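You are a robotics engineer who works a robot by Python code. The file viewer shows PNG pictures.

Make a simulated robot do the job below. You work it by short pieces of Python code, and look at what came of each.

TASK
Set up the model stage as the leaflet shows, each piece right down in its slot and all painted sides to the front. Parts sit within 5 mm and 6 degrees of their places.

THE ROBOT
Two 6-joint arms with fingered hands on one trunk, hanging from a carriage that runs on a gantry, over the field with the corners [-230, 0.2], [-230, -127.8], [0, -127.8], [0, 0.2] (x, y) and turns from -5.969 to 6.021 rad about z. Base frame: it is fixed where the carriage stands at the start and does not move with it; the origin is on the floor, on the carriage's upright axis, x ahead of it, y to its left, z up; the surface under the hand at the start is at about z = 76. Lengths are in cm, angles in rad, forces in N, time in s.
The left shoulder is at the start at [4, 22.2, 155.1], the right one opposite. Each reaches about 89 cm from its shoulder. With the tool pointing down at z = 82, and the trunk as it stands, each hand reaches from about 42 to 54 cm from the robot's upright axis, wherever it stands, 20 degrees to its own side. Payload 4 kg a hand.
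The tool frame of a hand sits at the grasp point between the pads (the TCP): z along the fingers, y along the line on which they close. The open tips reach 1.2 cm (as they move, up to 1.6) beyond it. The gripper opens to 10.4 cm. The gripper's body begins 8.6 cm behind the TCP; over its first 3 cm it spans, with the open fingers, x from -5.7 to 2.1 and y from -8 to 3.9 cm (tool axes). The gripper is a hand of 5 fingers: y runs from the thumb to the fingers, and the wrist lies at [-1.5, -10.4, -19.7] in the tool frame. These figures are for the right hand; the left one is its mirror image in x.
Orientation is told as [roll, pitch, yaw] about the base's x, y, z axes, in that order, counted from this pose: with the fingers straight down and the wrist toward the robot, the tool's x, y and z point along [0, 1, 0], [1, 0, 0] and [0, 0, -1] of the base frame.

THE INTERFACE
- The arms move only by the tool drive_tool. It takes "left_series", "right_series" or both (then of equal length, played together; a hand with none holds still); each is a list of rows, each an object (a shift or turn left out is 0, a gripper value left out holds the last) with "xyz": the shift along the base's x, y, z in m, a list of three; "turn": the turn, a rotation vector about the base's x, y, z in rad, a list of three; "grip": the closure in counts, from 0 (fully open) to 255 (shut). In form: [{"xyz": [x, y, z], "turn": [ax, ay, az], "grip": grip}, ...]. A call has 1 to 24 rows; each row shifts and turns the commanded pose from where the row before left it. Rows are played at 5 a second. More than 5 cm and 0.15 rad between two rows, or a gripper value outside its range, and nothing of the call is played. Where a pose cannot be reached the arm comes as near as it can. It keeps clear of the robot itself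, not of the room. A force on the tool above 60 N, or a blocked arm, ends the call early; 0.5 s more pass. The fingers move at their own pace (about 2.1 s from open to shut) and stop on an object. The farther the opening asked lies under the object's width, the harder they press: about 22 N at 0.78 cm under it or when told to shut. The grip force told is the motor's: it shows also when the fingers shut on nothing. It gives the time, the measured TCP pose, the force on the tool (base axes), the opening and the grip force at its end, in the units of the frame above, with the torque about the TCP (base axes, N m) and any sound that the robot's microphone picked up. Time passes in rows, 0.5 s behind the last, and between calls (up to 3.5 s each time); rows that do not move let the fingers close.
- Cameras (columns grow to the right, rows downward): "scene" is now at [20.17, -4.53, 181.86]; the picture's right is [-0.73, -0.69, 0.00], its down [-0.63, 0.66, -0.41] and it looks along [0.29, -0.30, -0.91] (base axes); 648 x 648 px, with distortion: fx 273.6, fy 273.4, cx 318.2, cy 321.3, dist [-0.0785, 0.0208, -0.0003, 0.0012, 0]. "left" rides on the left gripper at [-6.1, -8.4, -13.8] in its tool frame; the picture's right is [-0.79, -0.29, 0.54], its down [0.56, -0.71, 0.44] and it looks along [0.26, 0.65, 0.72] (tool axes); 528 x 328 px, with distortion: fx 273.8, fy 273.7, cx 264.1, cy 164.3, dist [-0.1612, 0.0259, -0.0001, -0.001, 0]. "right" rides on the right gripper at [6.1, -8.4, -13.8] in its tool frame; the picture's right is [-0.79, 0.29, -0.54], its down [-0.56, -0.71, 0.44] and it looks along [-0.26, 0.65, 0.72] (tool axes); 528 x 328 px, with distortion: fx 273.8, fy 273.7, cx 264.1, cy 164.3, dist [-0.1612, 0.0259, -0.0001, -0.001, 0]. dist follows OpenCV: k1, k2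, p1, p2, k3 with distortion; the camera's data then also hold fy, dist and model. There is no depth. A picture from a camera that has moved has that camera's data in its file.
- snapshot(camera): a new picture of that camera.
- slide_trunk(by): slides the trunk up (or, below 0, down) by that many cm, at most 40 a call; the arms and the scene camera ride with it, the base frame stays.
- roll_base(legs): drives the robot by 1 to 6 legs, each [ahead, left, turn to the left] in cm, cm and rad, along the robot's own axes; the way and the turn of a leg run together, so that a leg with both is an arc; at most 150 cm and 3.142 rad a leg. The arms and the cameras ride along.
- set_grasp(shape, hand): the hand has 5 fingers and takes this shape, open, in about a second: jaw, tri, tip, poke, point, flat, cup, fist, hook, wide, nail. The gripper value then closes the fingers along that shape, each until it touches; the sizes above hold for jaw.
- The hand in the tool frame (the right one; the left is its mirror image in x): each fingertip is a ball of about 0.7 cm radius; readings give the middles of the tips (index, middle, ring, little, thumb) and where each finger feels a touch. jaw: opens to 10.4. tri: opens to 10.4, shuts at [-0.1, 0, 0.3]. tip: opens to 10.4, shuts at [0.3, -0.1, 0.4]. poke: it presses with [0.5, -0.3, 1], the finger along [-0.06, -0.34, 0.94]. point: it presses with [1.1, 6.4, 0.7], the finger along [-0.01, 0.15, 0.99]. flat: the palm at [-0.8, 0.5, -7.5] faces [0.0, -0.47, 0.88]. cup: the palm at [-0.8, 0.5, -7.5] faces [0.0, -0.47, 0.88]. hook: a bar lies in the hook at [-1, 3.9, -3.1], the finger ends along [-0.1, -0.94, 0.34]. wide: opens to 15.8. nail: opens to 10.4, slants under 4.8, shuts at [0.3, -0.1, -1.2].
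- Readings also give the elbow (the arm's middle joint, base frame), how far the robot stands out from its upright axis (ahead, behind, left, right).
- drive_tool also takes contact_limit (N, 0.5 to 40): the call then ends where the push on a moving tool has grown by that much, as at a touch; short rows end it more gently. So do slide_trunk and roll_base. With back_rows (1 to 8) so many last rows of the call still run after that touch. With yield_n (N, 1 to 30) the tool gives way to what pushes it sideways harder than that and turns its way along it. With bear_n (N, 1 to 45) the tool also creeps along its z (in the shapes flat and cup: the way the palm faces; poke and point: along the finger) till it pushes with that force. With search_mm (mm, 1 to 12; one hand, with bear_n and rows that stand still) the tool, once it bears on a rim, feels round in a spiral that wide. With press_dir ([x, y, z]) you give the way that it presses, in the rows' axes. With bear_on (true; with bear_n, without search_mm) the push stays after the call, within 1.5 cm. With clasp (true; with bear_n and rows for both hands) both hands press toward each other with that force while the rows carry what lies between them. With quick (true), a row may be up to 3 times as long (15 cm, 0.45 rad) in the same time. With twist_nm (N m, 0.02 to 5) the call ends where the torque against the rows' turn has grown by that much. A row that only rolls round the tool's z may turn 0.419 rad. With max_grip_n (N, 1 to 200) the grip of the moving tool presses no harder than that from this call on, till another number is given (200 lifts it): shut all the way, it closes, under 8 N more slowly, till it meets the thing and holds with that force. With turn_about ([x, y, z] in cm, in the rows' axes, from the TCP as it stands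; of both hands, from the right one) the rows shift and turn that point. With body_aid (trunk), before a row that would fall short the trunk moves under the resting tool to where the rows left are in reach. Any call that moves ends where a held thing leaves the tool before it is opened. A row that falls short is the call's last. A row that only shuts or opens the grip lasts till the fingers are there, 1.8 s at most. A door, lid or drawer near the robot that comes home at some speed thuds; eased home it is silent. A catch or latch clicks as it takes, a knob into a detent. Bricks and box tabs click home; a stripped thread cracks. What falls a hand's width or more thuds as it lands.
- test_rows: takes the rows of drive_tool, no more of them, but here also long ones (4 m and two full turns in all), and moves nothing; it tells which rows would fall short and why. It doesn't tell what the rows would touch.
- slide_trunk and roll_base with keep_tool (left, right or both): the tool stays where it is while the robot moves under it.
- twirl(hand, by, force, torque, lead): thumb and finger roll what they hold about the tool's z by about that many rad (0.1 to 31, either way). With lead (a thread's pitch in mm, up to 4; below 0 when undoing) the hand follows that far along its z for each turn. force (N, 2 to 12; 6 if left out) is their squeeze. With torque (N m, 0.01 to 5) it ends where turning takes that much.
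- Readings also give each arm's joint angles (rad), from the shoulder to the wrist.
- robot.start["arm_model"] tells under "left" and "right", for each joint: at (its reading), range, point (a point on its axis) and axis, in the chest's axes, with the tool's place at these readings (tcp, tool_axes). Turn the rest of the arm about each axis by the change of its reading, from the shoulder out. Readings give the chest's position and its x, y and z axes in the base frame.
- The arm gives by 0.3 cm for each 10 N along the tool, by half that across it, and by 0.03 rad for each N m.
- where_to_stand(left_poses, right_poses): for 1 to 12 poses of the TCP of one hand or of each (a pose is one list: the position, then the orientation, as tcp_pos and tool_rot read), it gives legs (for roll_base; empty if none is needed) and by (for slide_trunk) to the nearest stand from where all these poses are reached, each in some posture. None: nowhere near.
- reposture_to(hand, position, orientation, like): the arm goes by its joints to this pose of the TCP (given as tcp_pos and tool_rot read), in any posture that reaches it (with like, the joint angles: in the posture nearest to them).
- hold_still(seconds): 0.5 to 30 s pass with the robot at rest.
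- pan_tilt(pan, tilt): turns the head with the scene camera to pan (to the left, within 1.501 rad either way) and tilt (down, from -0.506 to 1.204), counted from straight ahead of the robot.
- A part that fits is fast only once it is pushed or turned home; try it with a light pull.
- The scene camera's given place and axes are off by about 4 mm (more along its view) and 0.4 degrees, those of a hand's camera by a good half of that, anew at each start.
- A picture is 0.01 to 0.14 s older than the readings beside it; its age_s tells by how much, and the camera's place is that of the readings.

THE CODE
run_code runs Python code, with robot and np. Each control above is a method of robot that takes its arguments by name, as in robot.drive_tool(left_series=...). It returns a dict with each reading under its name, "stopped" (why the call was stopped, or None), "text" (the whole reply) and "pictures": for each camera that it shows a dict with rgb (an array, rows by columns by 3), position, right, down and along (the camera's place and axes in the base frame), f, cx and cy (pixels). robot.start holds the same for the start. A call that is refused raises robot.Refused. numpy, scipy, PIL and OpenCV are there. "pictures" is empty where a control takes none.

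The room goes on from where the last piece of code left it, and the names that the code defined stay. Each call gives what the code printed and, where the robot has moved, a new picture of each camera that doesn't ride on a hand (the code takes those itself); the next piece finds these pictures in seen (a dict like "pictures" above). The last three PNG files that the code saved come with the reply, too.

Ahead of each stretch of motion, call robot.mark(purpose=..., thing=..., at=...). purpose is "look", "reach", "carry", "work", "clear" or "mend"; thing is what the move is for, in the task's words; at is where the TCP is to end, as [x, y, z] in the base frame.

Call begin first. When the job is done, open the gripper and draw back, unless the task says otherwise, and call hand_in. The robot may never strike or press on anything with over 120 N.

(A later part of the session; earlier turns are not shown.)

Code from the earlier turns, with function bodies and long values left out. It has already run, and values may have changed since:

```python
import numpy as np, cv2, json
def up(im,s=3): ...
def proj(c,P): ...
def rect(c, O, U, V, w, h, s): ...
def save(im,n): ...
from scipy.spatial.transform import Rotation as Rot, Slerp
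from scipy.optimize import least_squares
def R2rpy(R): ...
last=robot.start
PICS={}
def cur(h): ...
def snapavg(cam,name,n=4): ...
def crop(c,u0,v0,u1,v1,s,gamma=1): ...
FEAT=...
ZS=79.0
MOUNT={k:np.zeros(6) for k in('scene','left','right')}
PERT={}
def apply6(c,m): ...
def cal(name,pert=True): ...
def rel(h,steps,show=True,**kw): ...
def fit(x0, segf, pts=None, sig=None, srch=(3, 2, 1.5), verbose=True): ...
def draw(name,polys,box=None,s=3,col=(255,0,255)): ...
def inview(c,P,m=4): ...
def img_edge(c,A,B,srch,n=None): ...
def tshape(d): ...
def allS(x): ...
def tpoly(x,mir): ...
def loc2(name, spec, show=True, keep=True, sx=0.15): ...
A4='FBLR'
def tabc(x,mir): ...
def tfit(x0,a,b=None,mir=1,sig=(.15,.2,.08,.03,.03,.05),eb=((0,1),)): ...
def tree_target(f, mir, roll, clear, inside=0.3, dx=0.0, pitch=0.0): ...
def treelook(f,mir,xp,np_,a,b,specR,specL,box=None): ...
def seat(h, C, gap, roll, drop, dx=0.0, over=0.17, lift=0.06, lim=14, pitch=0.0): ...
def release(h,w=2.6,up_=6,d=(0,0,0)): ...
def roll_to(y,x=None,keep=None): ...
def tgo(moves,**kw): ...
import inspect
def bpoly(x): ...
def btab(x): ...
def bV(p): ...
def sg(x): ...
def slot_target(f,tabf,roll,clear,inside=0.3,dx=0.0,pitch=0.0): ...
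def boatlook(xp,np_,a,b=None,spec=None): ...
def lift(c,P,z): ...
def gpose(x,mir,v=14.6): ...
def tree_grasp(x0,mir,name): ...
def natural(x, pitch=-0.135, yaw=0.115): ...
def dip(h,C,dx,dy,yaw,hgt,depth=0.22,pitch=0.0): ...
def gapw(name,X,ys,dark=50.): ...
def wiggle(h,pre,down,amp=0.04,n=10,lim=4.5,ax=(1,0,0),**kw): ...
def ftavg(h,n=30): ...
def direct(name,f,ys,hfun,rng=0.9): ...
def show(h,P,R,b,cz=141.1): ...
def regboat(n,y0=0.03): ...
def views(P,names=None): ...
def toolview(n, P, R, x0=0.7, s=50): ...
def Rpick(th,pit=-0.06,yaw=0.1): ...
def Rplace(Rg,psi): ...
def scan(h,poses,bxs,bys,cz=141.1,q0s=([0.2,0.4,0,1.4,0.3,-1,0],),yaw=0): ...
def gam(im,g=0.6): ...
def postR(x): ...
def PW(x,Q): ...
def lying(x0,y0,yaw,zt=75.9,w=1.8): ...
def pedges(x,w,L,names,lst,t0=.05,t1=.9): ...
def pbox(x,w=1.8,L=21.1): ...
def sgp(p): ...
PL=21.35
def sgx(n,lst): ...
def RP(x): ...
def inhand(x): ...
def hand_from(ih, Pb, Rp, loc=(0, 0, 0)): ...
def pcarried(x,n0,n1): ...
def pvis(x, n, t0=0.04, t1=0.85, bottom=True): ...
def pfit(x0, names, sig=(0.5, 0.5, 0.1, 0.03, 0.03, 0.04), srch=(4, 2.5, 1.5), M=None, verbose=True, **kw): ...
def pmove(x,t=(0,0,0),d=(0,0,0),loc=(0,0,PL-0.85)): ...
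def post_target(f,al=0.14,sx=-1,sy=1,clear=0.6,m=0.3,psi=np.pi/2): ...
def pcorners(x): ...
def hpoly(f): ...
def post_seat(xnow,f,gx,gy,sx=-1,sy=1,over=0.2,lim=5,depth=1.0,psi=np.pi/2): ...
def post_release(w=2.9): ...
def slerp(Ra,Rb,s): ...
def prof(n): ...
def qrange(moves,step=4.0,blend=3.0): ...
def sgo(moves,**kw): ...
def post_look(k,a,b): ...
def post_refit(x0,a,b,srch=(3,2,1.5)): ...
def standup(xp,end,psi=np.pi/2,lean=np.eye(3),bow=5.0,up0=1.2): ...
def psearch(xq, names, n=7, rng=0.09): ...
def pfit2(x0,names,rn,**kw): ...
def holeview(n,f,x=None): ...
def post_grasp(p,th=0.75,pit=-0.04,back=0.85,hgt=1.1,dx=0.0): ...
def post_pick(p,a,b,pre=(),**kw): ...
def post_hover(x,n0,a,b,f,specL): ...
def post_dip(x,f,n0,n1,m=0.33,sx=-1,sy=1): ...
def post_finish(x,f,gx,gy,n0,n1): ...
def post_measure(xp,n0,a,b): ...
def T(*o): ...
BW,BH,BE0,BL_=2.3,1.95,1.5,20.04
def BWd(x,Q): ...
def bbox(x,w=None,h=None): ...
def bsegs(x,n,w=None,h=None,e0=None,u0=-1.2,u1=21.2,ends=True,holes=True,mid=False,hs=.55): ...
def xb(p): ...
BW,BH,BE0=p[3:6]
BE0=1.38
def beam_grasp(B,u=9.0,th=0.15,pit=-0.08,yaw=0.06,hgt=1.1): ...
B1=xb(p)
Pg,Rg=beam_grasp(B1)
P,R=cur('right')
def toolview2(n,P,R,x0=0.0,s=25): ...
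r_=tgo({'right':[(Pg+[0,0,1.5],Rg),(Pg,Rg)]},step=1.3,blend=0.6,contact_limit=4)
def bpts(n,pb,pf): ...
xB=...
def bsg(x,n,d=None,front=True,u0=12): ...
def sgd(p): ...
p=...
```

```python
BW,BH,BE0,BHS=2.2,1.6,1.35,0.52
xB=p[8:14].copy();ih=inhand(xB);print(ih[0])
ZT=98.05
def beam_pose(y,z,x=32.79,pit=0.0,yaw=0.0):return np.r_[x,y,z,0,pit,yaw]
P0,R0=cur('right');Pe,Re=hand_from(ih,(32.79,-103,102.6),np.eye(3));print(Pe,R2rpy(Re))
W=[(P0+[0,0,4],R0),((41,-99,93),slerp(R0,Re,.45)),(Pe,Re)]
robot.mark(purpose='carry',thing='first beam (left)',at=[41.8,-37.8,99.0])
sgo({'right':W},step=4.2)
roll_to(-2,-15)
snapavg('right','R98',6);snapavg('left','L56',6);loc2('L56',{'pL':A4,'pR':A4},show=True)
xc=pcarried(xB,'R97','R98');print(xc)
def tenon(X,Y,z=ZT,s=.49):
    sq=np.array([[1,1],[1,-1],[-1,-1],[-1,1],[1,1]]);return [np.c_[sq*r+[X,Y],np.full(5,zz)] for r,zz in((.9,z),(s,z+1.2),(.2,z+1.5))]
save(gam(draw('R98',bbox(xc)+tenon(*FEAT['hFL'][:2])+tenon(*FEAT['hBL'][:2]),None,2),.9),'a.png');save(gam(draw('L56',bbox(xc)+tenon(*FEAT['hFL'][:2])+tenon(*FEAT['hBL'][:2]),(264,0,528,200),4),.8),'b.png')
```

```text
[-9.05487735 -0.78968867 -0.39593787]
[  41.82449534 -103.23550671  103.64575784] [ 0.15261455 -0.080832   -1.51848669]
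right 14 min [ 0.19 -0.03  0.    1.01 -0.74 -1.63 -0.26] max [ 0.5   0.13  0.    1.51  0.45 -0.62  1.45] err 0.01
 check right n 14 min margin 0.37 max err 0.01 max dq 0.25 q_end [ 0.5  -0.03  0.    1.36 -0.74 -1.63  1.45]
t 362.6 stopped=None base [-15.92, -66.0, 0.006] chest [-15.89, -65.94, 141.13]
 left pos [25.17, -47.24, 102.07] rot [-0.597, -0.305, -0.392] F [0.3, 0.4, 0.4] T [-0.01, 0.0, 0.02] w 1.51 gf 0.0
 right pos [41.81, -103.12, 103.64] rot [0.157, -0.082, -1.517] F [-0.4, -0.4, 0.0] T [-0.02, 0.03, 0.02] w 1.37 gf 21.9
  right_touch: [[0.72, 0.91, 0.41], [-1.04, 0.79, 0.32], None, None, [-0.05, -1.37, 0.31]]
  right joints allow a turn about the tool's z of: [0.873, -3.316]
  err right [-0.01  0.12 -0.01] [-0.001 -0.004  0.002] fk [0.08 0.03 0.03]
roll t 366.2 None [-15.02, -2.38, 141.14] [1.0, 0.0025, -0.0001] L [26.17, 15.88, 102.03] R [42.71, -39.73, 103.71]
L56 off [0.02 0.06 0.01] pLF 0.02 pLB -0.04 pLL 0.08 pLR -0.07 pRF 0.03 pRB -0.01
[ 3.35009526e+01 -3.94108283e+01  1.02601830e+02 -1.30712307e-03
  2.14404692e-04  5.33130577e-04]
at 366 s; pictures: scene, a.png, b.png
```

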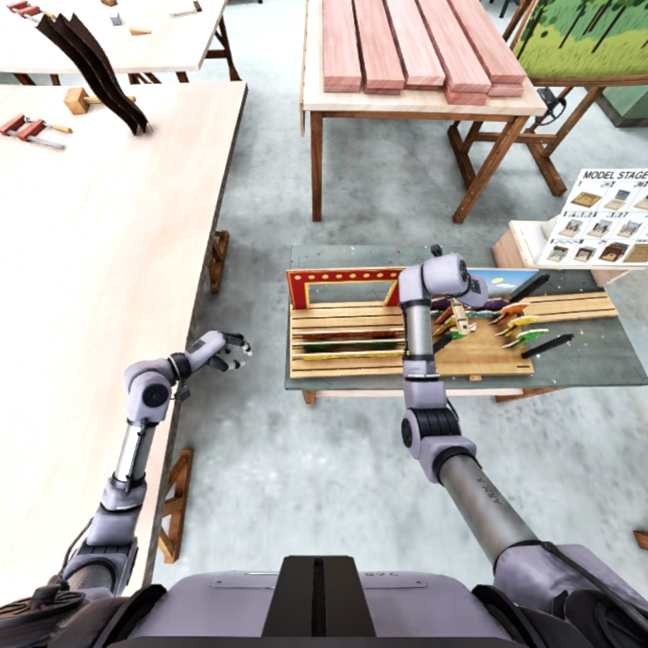

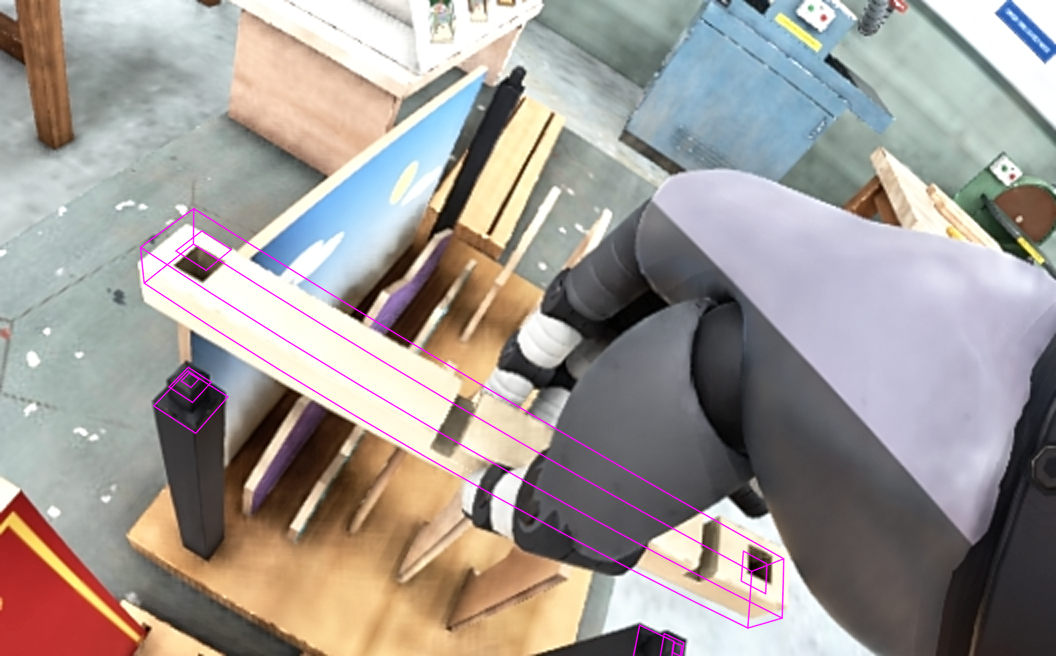

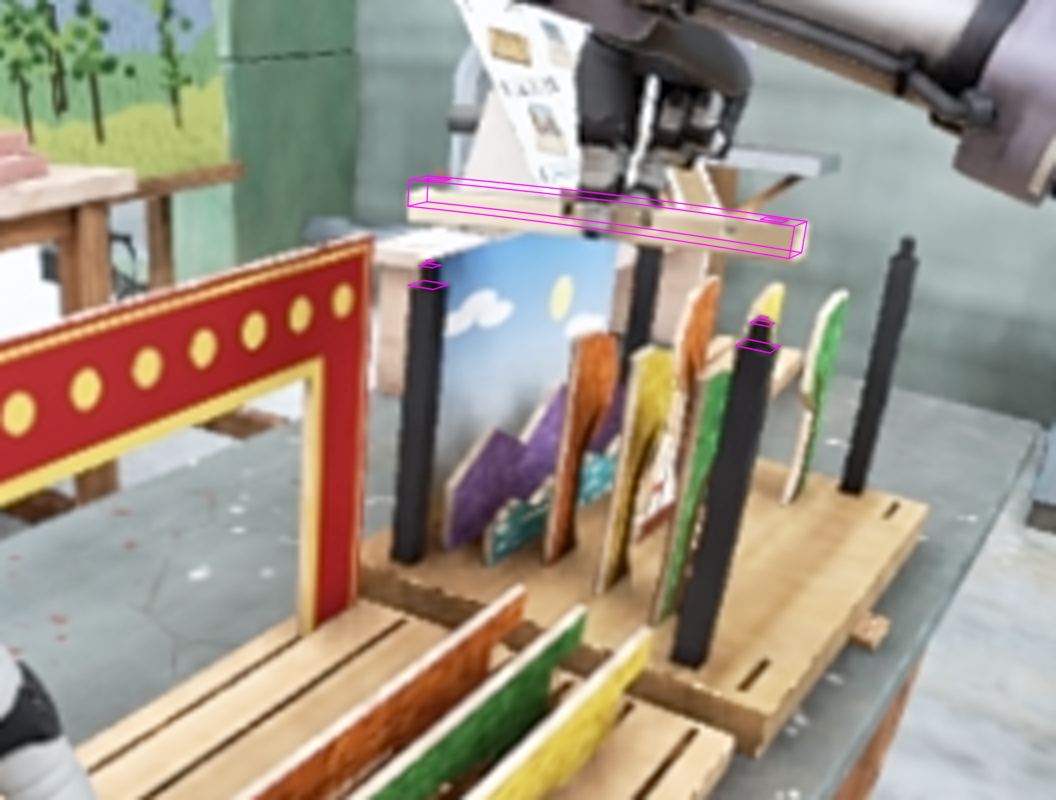

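```python
def bsgL(x,n):
    w=BW/2;o=RP(x).T@(cal(n)['position']-x[:3]);s=1 if o[1]>0 else -1
    L=[[[-1,s*w,0],[5,s*w,0]],[[13,s*w,0],[21,s*w,0]],[[13,-s*w,BH],[21,-s*w,BH]],[[-1,-s*w,BH],[3,-s*w,BH]],[[BL_+BE0,s*w,.3],[BL_+BE0,s*w,1.3]],[[-BE0,-s*w,.3],[-BE0,-s*w,1.3]]]
    return [(n,*BWd(x,l)) for l in L]
xB2=fit(xc,lambda x:bsg(x,'R98')+bsgL(x,'L56'),pts=bpts('R98',(197,263),(760,565)),sig=(.2,.2,.2,.06,.06,.04),srch=(2.5,1.5,1.2))
def postx(f,a,b,z=76.72):
    X,Y=FEAT[f][:2];R=Rot.from_rotvec([a,b,0]).as_matrix();o=np.array([X,Y,78.0])-R@np.array([0,0,78.0-z]);return np.r_[o,Rot.from_matrix(R).as_euler('xyz')]
def ptop(f,names,t0=.55,t1=.97):
    def sg(p):
        x=postx(f,p[0],p[1]);o=[]
        for n in names:
            for e in pvis(x,n,bottom=False):
                A,B=PW(x,[[e[1]*.9,e[2]*.9,PL*t0],[e[1]*.9,e[2]*.9,PL*t1]]);c=cal(n)
                for k in range(6):
                    if inview(c,[A,B]):break
                    A=A+(B-A)*.3
                if inview(c,[A,B]):o.append((n,A,B))
        return o
    p=fit(np.zeros(6),sg,sig=(.02,.02,1,1,1,1),srch=(3,2,1.3),verbose=False);x=postx(f,p[0],p[1]);t=PW(x,[[0,0,PL+1.2]])[0];print(f,names,p[:2].round(4),t.round(2));return x,t
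xbl,tbl=ptop('hBL',['R98','L56']);xfl,tfl=ptop('hFL',['R98','L56'])
ptop('hFL',['R92','R95','L56']);ptop('hBL',['R86','R87','L56'])
print(BWd(xB2,[[0,0,0],[BL_,0,0]]).round(2))
G=bbox(xB2)+tenon(*tbl[:2])+tenon(*tfl[:2])
save(gam(draw('R98',G,(50,90,410,328),2.9),1.0),'a.png');save(gam(draw('L56',G,(350,30,480,110),8),.8),'b.png')
```

```text
pts [ 3.34230e+01 -3.95630e+01  1.02795e+02  2.00000e-02  2.30000e-02
  2.60000e-02] [[0.0, -0.0], [-0.4, 0.3]]
fit [ 3.34880e+01 -3.97760e+01  1.02487e+02  1.80000e-02  1.80000e-02
  2.90000e-02] 
 sd [0.026 0.03  0.045 0.014 0.004 0.002]
  res ['R98:12 -0.12/0.10', 'R98:12 0.12/0.09', 'R98:0 0.00/0.00', 'R98:3 -0.12/0.18', 'R98:0 0.00/0.00', 'R98:4 0.01/0.07', 'R98:0 0.00/0.00', 'R98:1 -0.52/0.00', 'R98:0 0.00/0.00', 'R98:1 0.45/0.00', 'R98:1 0.58/0.00', 'R98:1 -0.07/0.00', 'R98:1 -0.13/0.00', 'R98:1 -0.46/0.00', 'R98:1 0.01/0.00', 'L56:4 0.42/0.09', 'L56:3 0.96/0.13', 'L56:4 0.67/0.31', 'L56:2 -0.24/0.06', 'L56:1 -0.43/0.00', 'L56:1 -0.65/0.00']
hBL ['R98', 'L56'] [0.0014 0.0052] [ 52.94 -37.87  99.27]
hFL ['R98', 'L56'] [0.0025 0.0031] [ 32.86 -37.89  99.27]
hFL ['R92', 'R95', 'L56'] [-0.0004  0.0025] [ 32.84 -37.83  99.27]
hBL ['R86', 'R87', 'L56'] [0.0037 0.0006] [ 52.84 -37.92  99.27]
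[[ 33.49 -39.78 102.49]
 [ 53.52 -39.19 102.12]]
at 366 s; pictures: a.png, b.png
```

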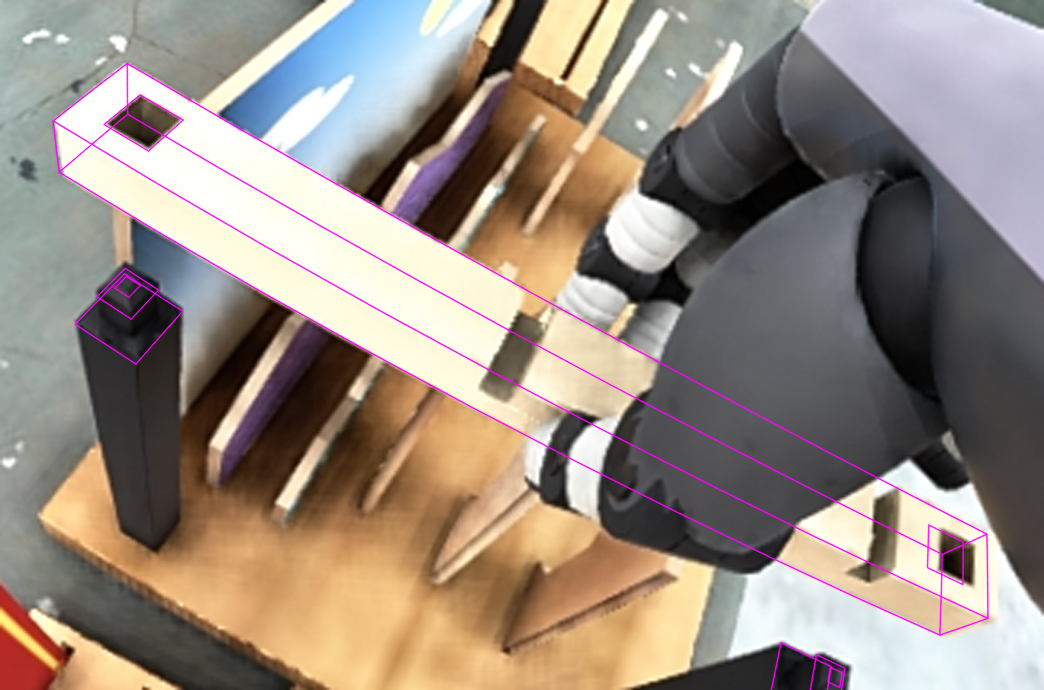

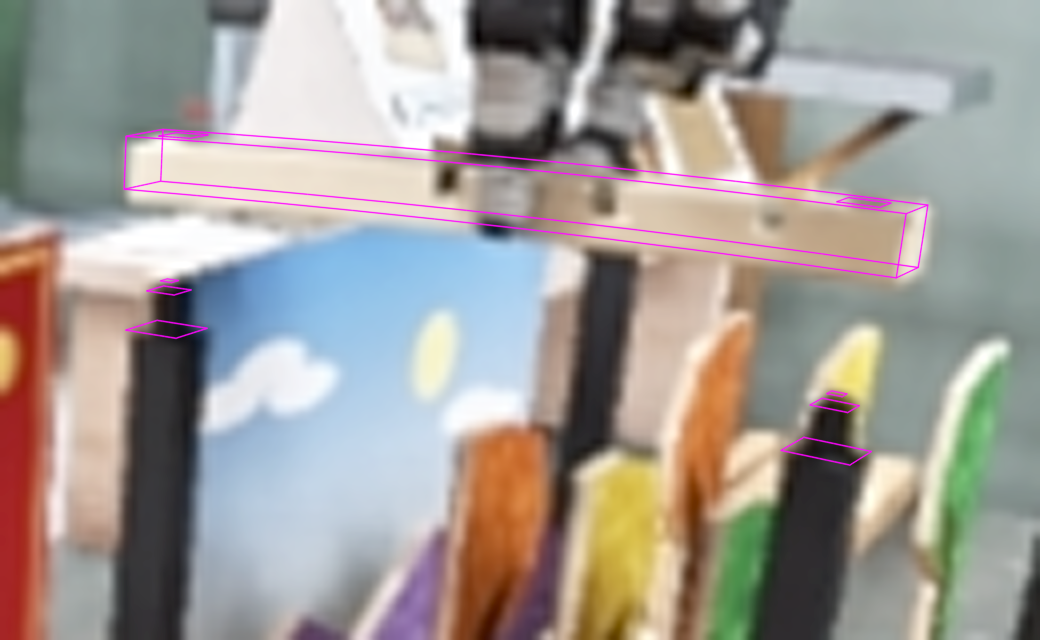

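```python
def bfit2(x0,a,b,pb,pf,sig=(.3,.3,.3,.06,.06,.04),srch=(2.0,1.5,1.2)):
    x=fit(x0,None,pts=bpts(a,pb,pf),sig=sig,verbose=False) if pb else x0
    return fit(x,lambda x:bsg(x,a)+(bsgL(x,b)*2 if b else []),sig=sig,srch=srch)
x0=xB2+[0,-0.1,-0.15,0,0.015,0]
xB3=fit(x0,lambda x:bsgL(x,'L56'),pts=None,sig=(.2,.05,.3,.001,.06,.001),srch=(3,2,1.5))
pts=lambda x:bpts('R98',(197,263),(760,565))(x)+[('L56',BWd(x,[[u,1.1,0]])[0],proj(cal('L56'),BWd(xB3,[[u,1.1,0]])[0])) for u in(0,20)]
xB4=fit(xB3,None,pts=pts,sig=(.5,.5,.5,.02,.06,.06))
xB4=fit(xB4,lambda x:bsg(x,'R98')+bsgL(x,'L56')*2,sig=(.3,.3,.3,.06,.06,.04),srch=(2,1.5,1.2))
print(BWd(xB4,[[0,0,0],[BL_,0,0]]).round(2))
G=bbox(xB4)+tenon(*tbl[:2])+tenon(*tfl[:2])
save(gam(draw('R98',G,(50,90,410,328),2.9),1.6),'a.png');save(gam(draw('L56',G,(350,30,480,110),8),1.3),'b.png')
```

```text
fit [ 3.33920e+01 -3.98730e+01  1.02406e+02  1.80000e-02  2.70000e-02
  3.00000e-02] 
 sd [0.056 0.049 0.037 0.001 0.003 0.001]
  res ['L56:4 0.01/0.10', 'L56:4 0.14/0.14', 'L56:4 -0.21/0.31', 'L56:2 -0.02/0.56', 'L56:1 0.10/0.00', 'L56:1 -0.11/0.00']
pts [ 3.33940e+01 -3.96410e+01  1.02722e+02  1.10000e-02  2.10000e-02
  2.90000e-02] [[0.5, 0.6], [-0.7, -0.0], [-0.1, -1.4], [-0.4, -1.6]]
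fit [ 3.35720e+01 -3.98060e+01  1.02443e+02  6.00000e-03  2.30000e-02
  2.60000e-02] 
 sd [0.024 0.021 0.032 0.015 0.003 0.002]
  res ['R98:12 -0.31/0.10', 'R98:12 0.34/0.10', 'R98:0 0.00/0.00', 'R98:3 -0.24/0.15', 'R98:0 0.00/0.00', 'R98:4 0.02/0.08', 'R98:0 0.00/0.00', 'R98:1 -0.75/0.00', 'R98:0 0.00/0.00', 'R98:1 0.28/0.00', 'R98:0 0.00/0.00', 'R98:1 -0.27/0.00', 'R98:1 -0.08/0.00', 'R98:1 -0.67/0.00', 'R98:1 0.27/0.00', 'L56:4 0.14/0.10', 'L56:4 0.51/0.16', 'L56:4 0.23/0.28', 'L56:2 -0.39/0.03', 'L56:1 -0.54/0.00', 'L56:1 -1.04/0.00', 'L56:4 0.14/0.10', 'L56:4 0.51/0.16', 'L56:4 0.23/0.28', 'L56:2 -0.39/0.03', 'L56:1 -0.54/0.00', 'L56:1 -1.04/0.00']
[[ 33.57 -39.81 102.44]
 [ 53.6  -39.29 101.98]]
at 366 s; pictures: a.png, b.png
```

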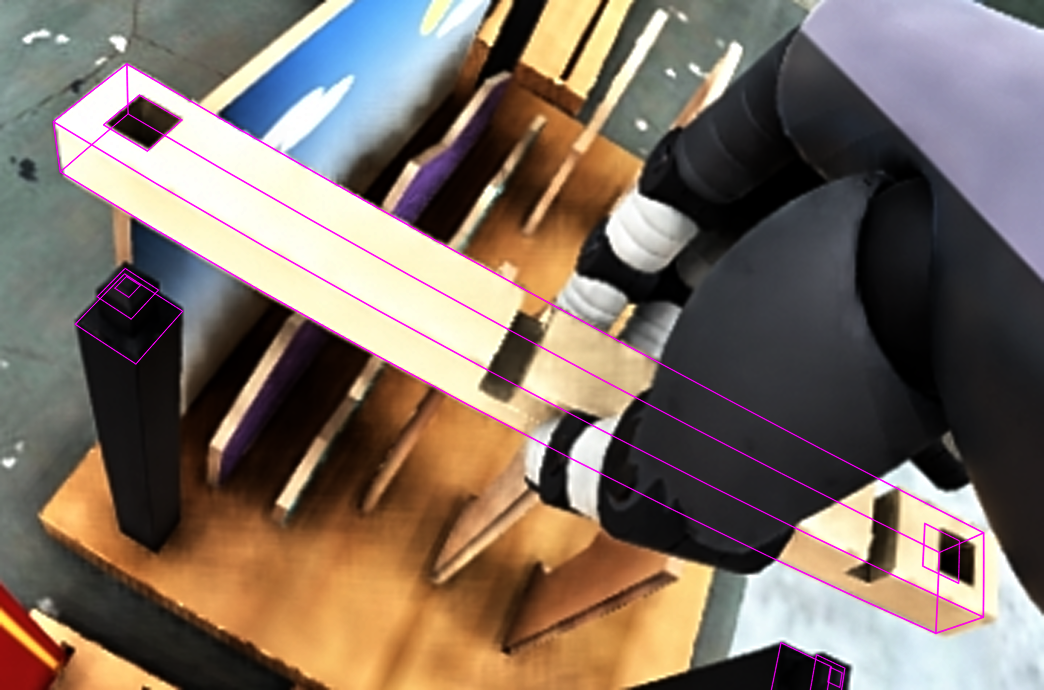

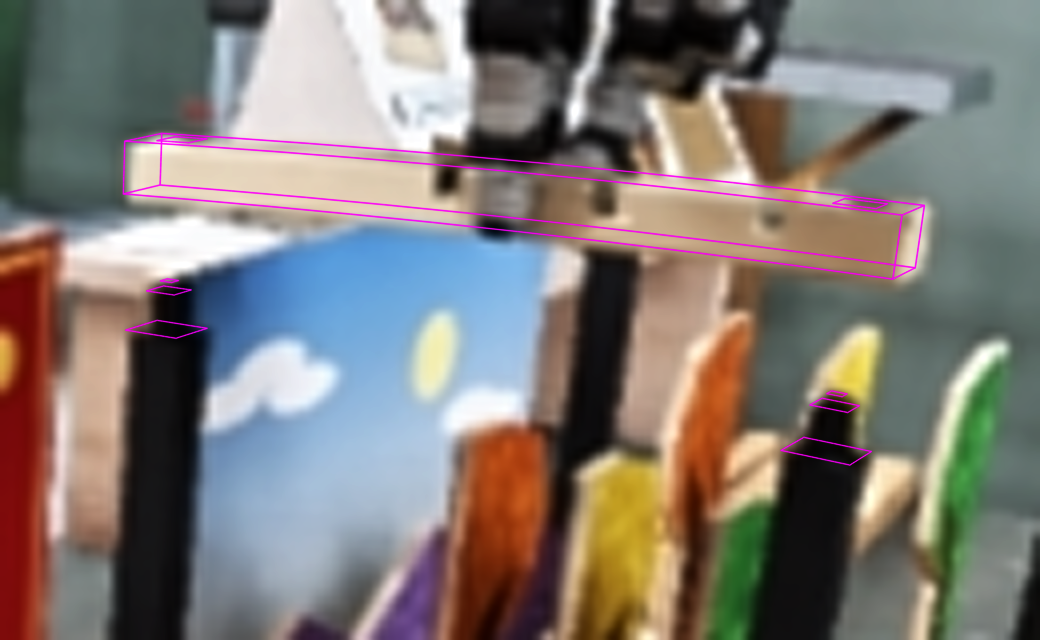

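```python
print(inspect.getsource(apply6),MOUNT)
def fitcam(n,segf,x0,sig,csig=(.3,.3,.3,.002,.002,.002),srch=(2.5,1.5,1.2),pts=None,other=None):
    # x: object parameters ; camera n gets a 6-dof correction (camera axes)
    c0=PICS[n];k=len(x0);p0=np.r_[x0,np.zeros(6)];p=p0.copy();sg=np.r_[sig,csig];oc={}
    def cams(p,m):
        if m==n:return apply6(c0,MOUNT[c0['cam']]+p[k:])
        if m not in oc:oc[m]=cal(m)
        return oc[m]
    for s_ in srch:
        ob=[img_edge(cams(p,m),A,B,s_) for m,A,B in segf(p[:k])]
        def res(p,det=False):
            r=[];cn=cams(p,n)
            for (m,A,B),o in zip(segf(p[:k]),ob):
                if not o:r.append(np.zeros(0));continue
                uv=proj(cn if m==n else cams(p,m),[A+(B-A)*t for t,_,_ in o]).reshape(-1,2);r.append(np.array([(q-e)@nr for q,(_,e,nr) in zip(uv,o)]))
            if det:return r
            pr=np.concatenate([proj(cams(p,m),P)-np.array(uv) for m,P,uv in pts(p[:k])])/0.15 if pts else []
            return np.r_[np.concatenate(r)/0.3,pr,(p-p0)/sg]
        p=least_squares(res,p,loss='soft_l1',x_scale=sg).x
    print('x',p[:k].round(3),'cam',p[k:].round(3));print(['%s:%d %.2f'%(m,len(r),r.mean()) for (m,_,_),r in zip(segf(p[:k]),res(p,True)) if len(r)])
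    PERT[n]=p[k:];return p[:k]
def postsegs(x,n,t0=.08,t1=.97):
    o=[];c=cal(n)
    for e in pvis(x,n,bottom=False):
        for a,b in((t0,.5),(.5,t1)):
            A,B=PW(x,[[e[1]*.89,e[2]*.89,2.4+(PL-2.4)*a],[e[1]*.89,e[2]*.89,2.4+(PL-2.4)*b]])
            for k in range(4):
                if inview(c,[A,B]):break
                A=A+(B-A)*.3
            if inview(c,[A,B]):o.append((n,A,B))
    return o
fixed=postsegs(xbl,'R98')+postsegs(xfl,'R98')+postsegs(postx('hBR',0,0),'R98')
fixed+=[('R98',np.array(a,float),np.array(b,float)) for a,b in(([57,-36.2,ZS],[57,-39,ZS]),([56.5,-35.67,ZS],[46,-35.67,ZS]),([52.1,-36.94,ZS],[53.6,-36.94,ZS]),([51.93,-37.1,ZS],[51.93,-38.6,ZS]))]
xB5=fitcam('R98',lambda x:bsg(x,'R98')+bsgL(x,'L56')*2+fixed,xB4,(.3,.3,.3,.06,.06,.04),pts=bpts('R98',(197,263),(760,565)))
print(BWd(xB5,[[0,0,0],[BL_,0,0]]).round(2))
G=bbox(xB5)+tenon(*tbl[:2])+tenon(*tfl[:2])
save(gam(draw('R98',G+[[A,B] for _,A,B in fixed],(50,20,410,328),2.9),1.2),'a.png');save(gam(draw('L56',G,(350,30,480,110),8),1.3),'b.png')
```

```text
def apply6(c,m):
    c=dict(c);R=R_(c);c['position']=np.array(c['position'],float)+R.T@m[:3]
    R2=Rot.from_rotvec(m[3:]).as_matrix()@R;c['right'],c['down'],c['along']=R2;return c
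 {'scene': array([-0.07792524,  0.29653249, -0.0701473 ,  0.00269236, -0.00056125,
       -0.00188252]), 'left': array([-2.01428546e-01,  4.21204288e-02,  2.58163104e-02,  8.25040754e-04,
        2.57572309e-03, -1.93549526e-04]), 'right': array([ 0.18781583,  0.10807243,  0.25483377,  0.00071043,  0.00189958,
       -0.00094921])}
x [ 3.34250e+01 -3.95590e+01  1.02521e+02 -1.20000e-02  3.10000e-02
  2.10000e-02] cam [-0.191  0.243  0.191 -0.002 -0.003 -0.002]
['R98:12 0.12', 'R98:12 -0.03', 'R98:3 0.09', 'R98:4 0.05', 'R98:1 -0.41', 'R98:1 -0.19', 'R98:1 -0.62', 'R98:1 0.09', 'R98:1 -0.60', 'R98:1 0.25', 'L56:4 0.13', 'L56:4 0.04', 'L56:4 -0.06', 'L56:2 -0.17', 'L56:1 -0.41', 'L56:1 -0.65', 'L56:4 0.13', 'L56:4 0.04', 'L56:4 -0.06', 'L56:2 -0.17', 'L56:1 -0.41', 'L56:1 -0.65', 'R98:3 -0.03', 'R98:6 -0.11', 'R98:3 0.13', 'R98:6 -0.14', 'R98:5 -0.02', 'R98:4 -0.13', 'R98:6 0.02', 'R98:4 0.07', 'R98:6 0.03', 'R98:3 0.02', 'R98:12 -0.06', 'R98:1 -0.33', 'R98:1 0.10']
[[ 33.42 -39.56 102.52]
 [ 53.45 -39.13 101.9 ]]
at 366 s; pictures: a.png, b.png
```

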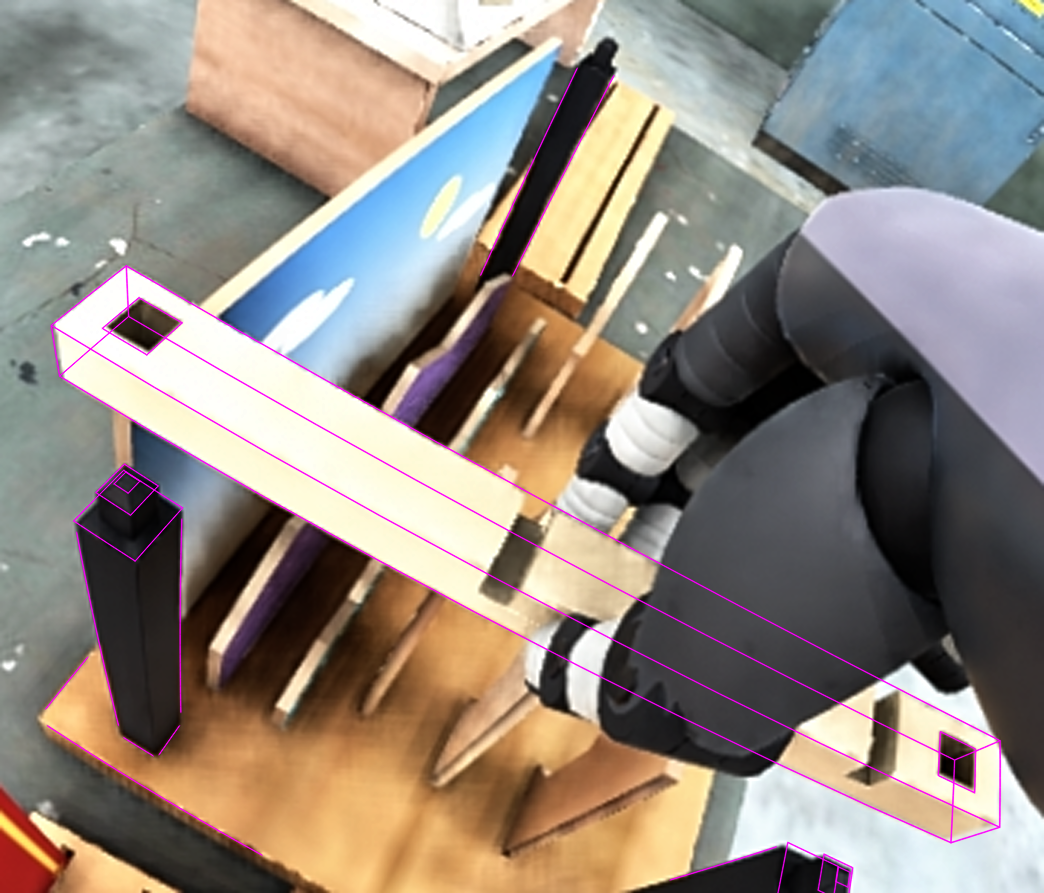

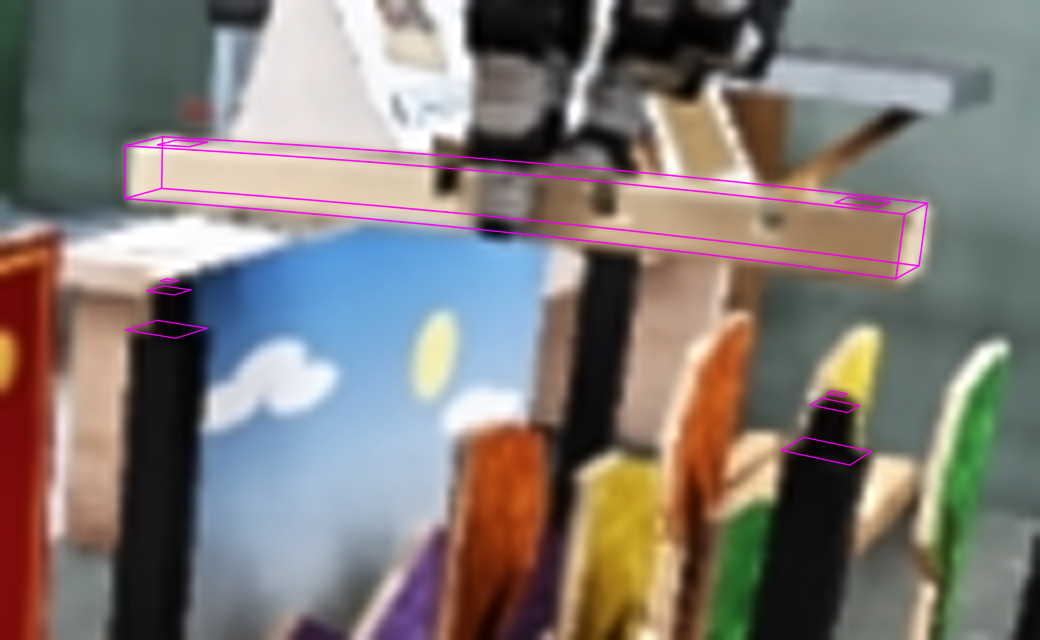

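```python
import inspect
print(cur('right')); print(xB5,tfl,tbl)
```

```text
(array([ 42.71, -39.73, 103.71]), array([[ 0.985894  ,  0.05358528,  0.15856114],
       [ 0.06590608, -0.99511578, -0.07349126],
       [ 0.15384864,  0.08290473, -0.98461028]]))
[ 3.34246334e+01 -3.95594742e+01  1.02521197e+02 -1.16954606e-02
  3.11105764e-02  2.13488973e-02] [ 32.85641156 -37.89318097  99.26982984] [ 52.93962401 -37.86932037  99.26969729]
at 366 s; pictures: none, as the robot has not moved
```

```python
snapavg('right','R99');snapavg('left','L57')
pol=bbox(xB5)+tenon(*tfl[:2])+tenon(*tbl[:2])
save(np.vstack([gam(np.array(up(PICS['R99']['rgb'],2))),gam(np.array(up(PICS['L57']['rgb'],2)))]),'a.png')
save(np.vstack([gam(draw('R99',pol,s=2)),gam(draw('L57',pol,s=2))]),'b.png')
print(last['text'][:1500])
```

```text
t: 366.2
left_tcp_pos: [26.17, 15.88, 102.03]
left_tool_rot: [-0.598, -0.306, -0.396]
left_ft_force: [-0.1, -0.9, -0.8]
left_wrist_torque: [-0.03, -0.03, 0.04]
left_gripper_width: 1.51
left_gripper_force: 0.1
left_shape: tri
left_fingertips: [[-0.72, 1.27, 0.32], [0.96, 1.29, 0.38], [2.61, -0.71, -5.53], [4.21, -1.01, -6.19], [-0.01, -1.37, 0.13]]
left_joint angles: [-0.209, 0.461, 0.0, 2.164, 1.176, -1.016, -0.108]
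left_elbow: [-14.58, 35.17, 110.44]
right_tcp_pos: [42.71, -39.73, 103.71]
right_tool_rot: [0.155, -0.083, -1.517]
right_ft_force: [-0.2, 0.5, -0.7]
right_wrist_torque: [0.01, -0.03, 0.0]
right_gripper_width: 1.28
right_gripper_force: 21.6
right_shape: tri
right_fingertips: [[0.63, 1.37, 0.49], [-0.96, 1.31, 0.3], [-2.66, -0.39, -6.58], [-4.2, -0.7, -7.09], [-0.05, -1.82, 0.34]]
right_touch: [[0.72, 0.89, 0.35], [-1.03, 0.81, 0.27], -, -, [-0.13, -1.24, 0.25]]
right_joint angles: [0.497, -0.026, 0.0, 1.356, -0.744, -1.628, 1.442]
right_elbow: [8.02, -23.73, 112.03]
trunk travel left (down, up): [-58.4, 21.6]
robot x, y, heading: [-14.51, -2.38, -0.001]
stands out: [62.4, 9.4, 44.6, 42.8]
chest position: [-15.02, -2.38, 141.14]
chest axes: [[1.0, 0.0025, -0.0001], [-0.0025, 1.0, -0.0004], [0.0001, 0.0004, 1.0]]
head pan, tilt: [0.0, 1.152]
at 366 s; pictures: a.png, b.png
```

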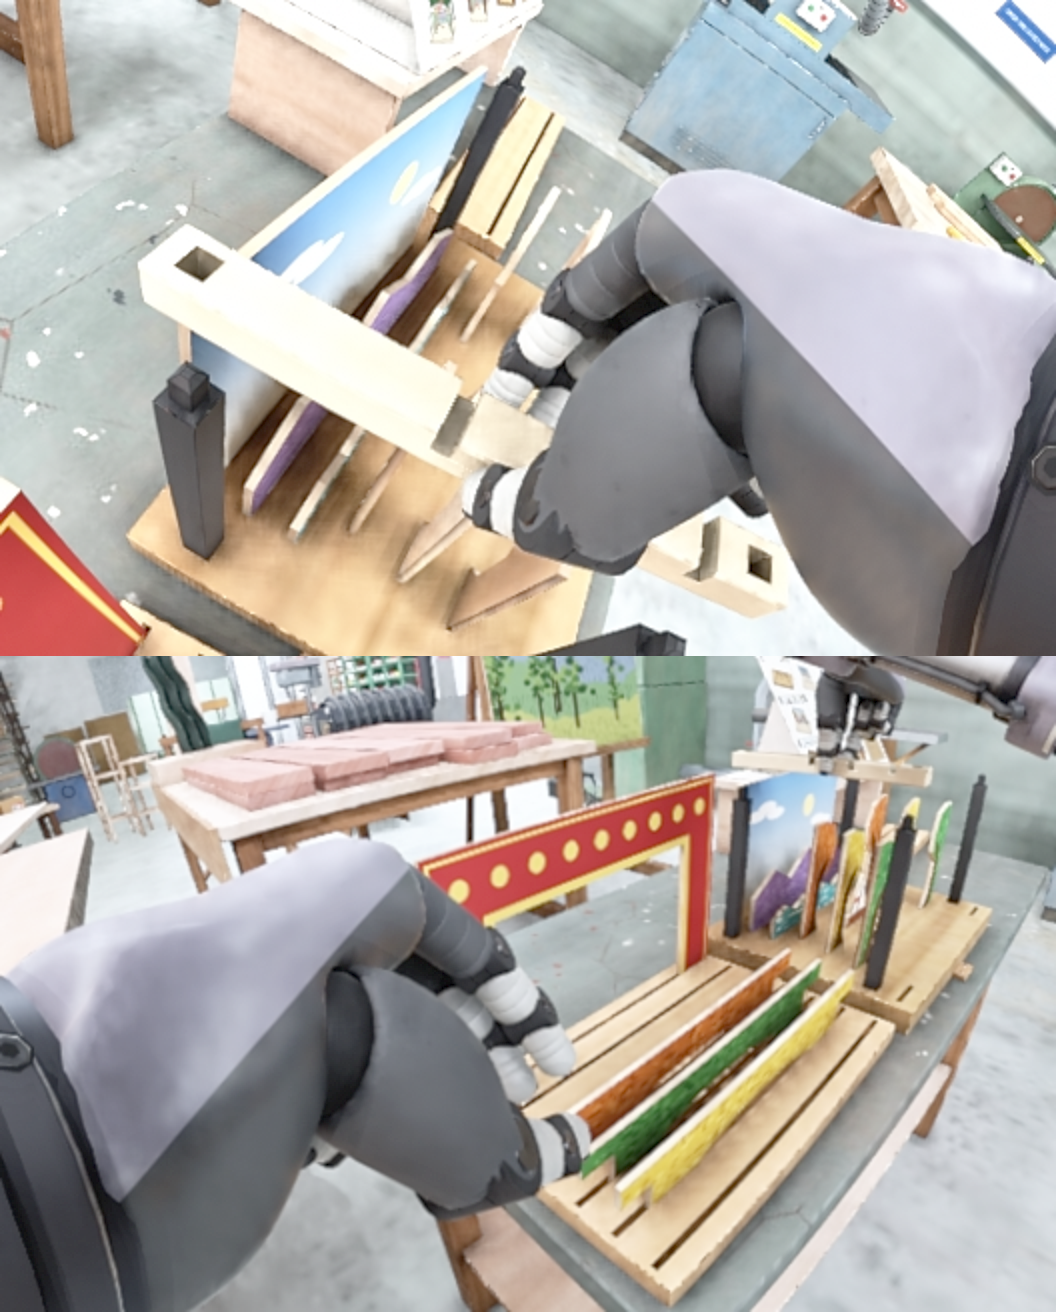

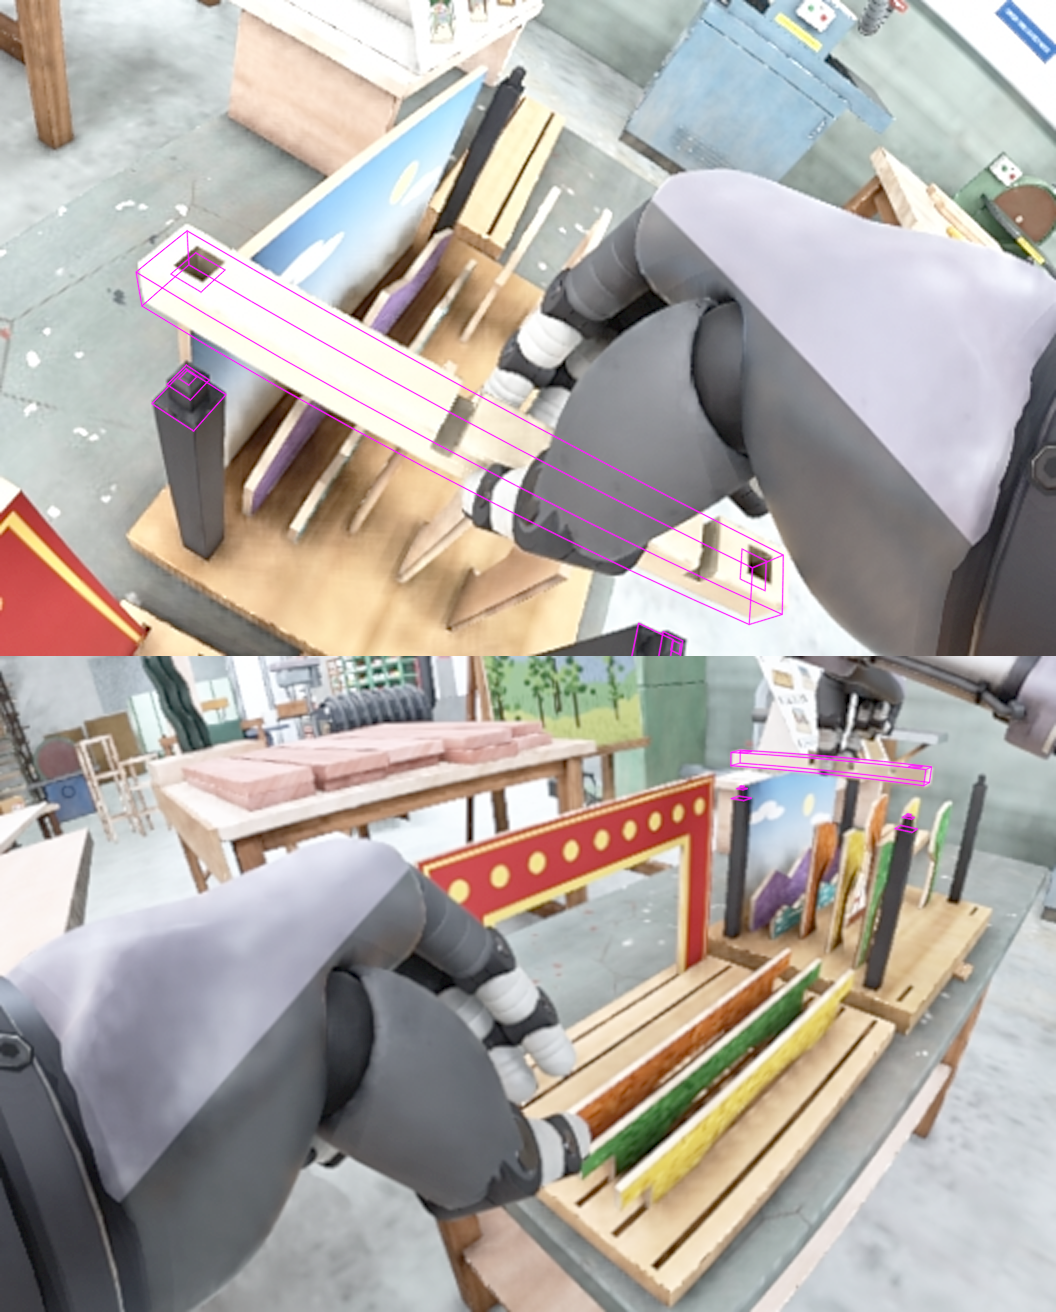

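```python
print(PERT.get('R98'),PERT.get('L56'))
save(np.vstack([draw('R98',pol,s=2),draw('L56',pol,box=(330,30,528,150),s=5)[:,:990].repeat(1,0)[:600] if False else draw('L56',pol,box=(352,30,528,130),s=6)]),'a.png')
ih=inhand(xB5);print(ih[0].round(2))
Pt,Rt=hand_from(ih,[32.87,-37.87,100.0],np.eye(3));print(Pt.round(2),np.round(R2rpy(Rt),3))
print(qrange({'right':[(Pt,Rt)]}))
```

```text
[-0.19146544  0.24306358  0.19138705 -0.00210019 -0.00314617 -0.00164559] [-5.90031014e-02  1.05071555e-02 -1.75440971e-02 -3.93881732e-05
 -3.16089730e-05 -2.03244825e-04]
[-9.33 -0.77 -0.31]
[ 42.11 -38.26 101.47] [ 0.187 -0.072 -1.541]
right 1 min [ 0.45 -0.06  0.    1.35 -0.77 -1.59  1.52] max [ 0.45 -0.06  0.    1.35 -0.77 -1.59  1.52] err 0.00
True
at 366 s; pictures: a.png
```

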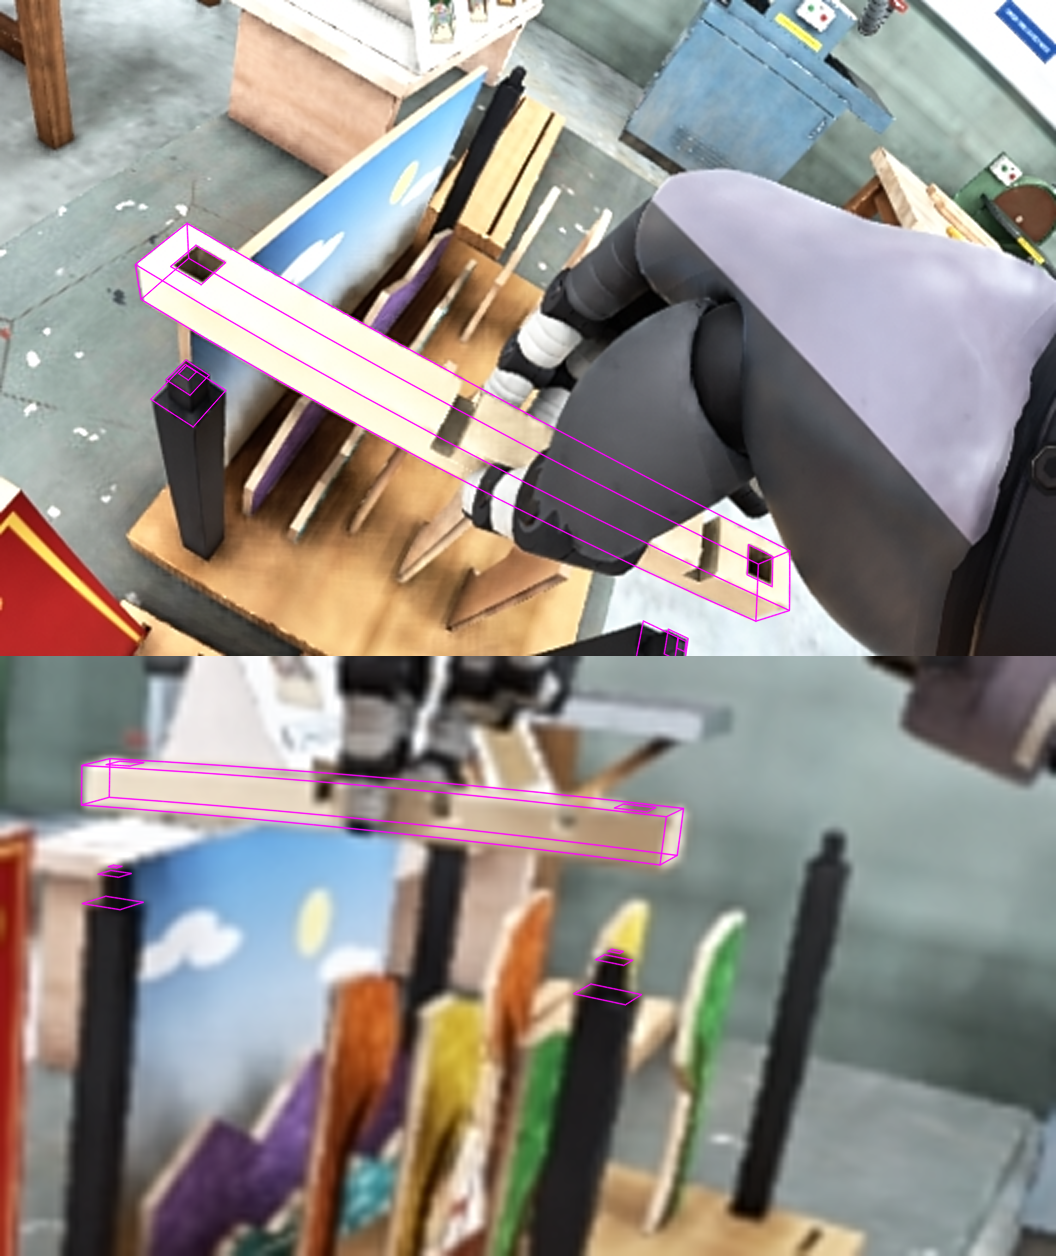

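```python
robot.mark(purpose='carry',thing='first beam onto the left posts',at=[42.1,-38.3,99.5])
r_=sgo({'right':[(Pt,Rt)]},step=1.2,tail=1)
snapavg('right','R100');snapavg('left','L58')
P,R=cur('right');xB6=np.r_[P+R@ih[0],Rot.from_matrix(R@ih[1]).as_euler('xyz')];print(xB6.round(3))
PERT['R100']=PERT['R98'].copy();PERT['L58']=PERT['L56'].copy()
pol=bbox(xB6)+tenon(*tfl[:2])+tenon(*tbl[:2])
save(np.vstack([crop(PICS['R100'],0,0,528,328,2),crop(PICS['L58'],352,30,528,130,6)]),'a.png')
save(np.vstack([draw('R100',pol,s=2),draw('L58',pol,box=(352,30,528,130),s=6)]),'b.png')
```

```text
right 4 min [ 0.45 -0.06  0.    1.35 -0.77 -1.62  1.46] max [ 0.49 -0.03  0.    1.35 -0.75 -1.59  1.52] err 0.01
 check right n 4 min margin 0.34 max err 0.01 max dq 0.03 q_end [ 0.45 -0.06  0.    1.35 -0.77 -1.59  1.52]
t 368.3 stopped=None base [-14.51, -2.35, -0.001] chest [-14.99, -2.32, 141.06]
 left pos [26.22, 16.14, 102.16] rot [-0.598, -0.306, -0.396] F [0.3, 0.0, 0.0] T [0.01, 0.01, 0.03] w 1.51 gf 0.1
 right pos [42.14, -38.37, 101.54] rot [0.184, -0.075, -1.538] F [0.5, -0.4, -0.3] T [0.01, 0.01, -0.01] w 1.28 gf 22.3
  right_touch: [[0.69, 1.03, 0.37], [-0.95, 0.76, 0.31], None, None, [-0.01, -1.3, 0.39]]
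  right joints allow a turn about the tool's z of: [0.873, -3.491]
  err right [ 0.03 -0.11  0.07] [-0.003  0.002  0.003] fk [-0.02 -0.18 -0.04]
[ 3.28970e+01 -3.80140e+01  1.00089e+02 -3.00000e-03  2.00000e-03
  3.00000e-03]
at 368 s; pictures: scene, a.png, b.png
```

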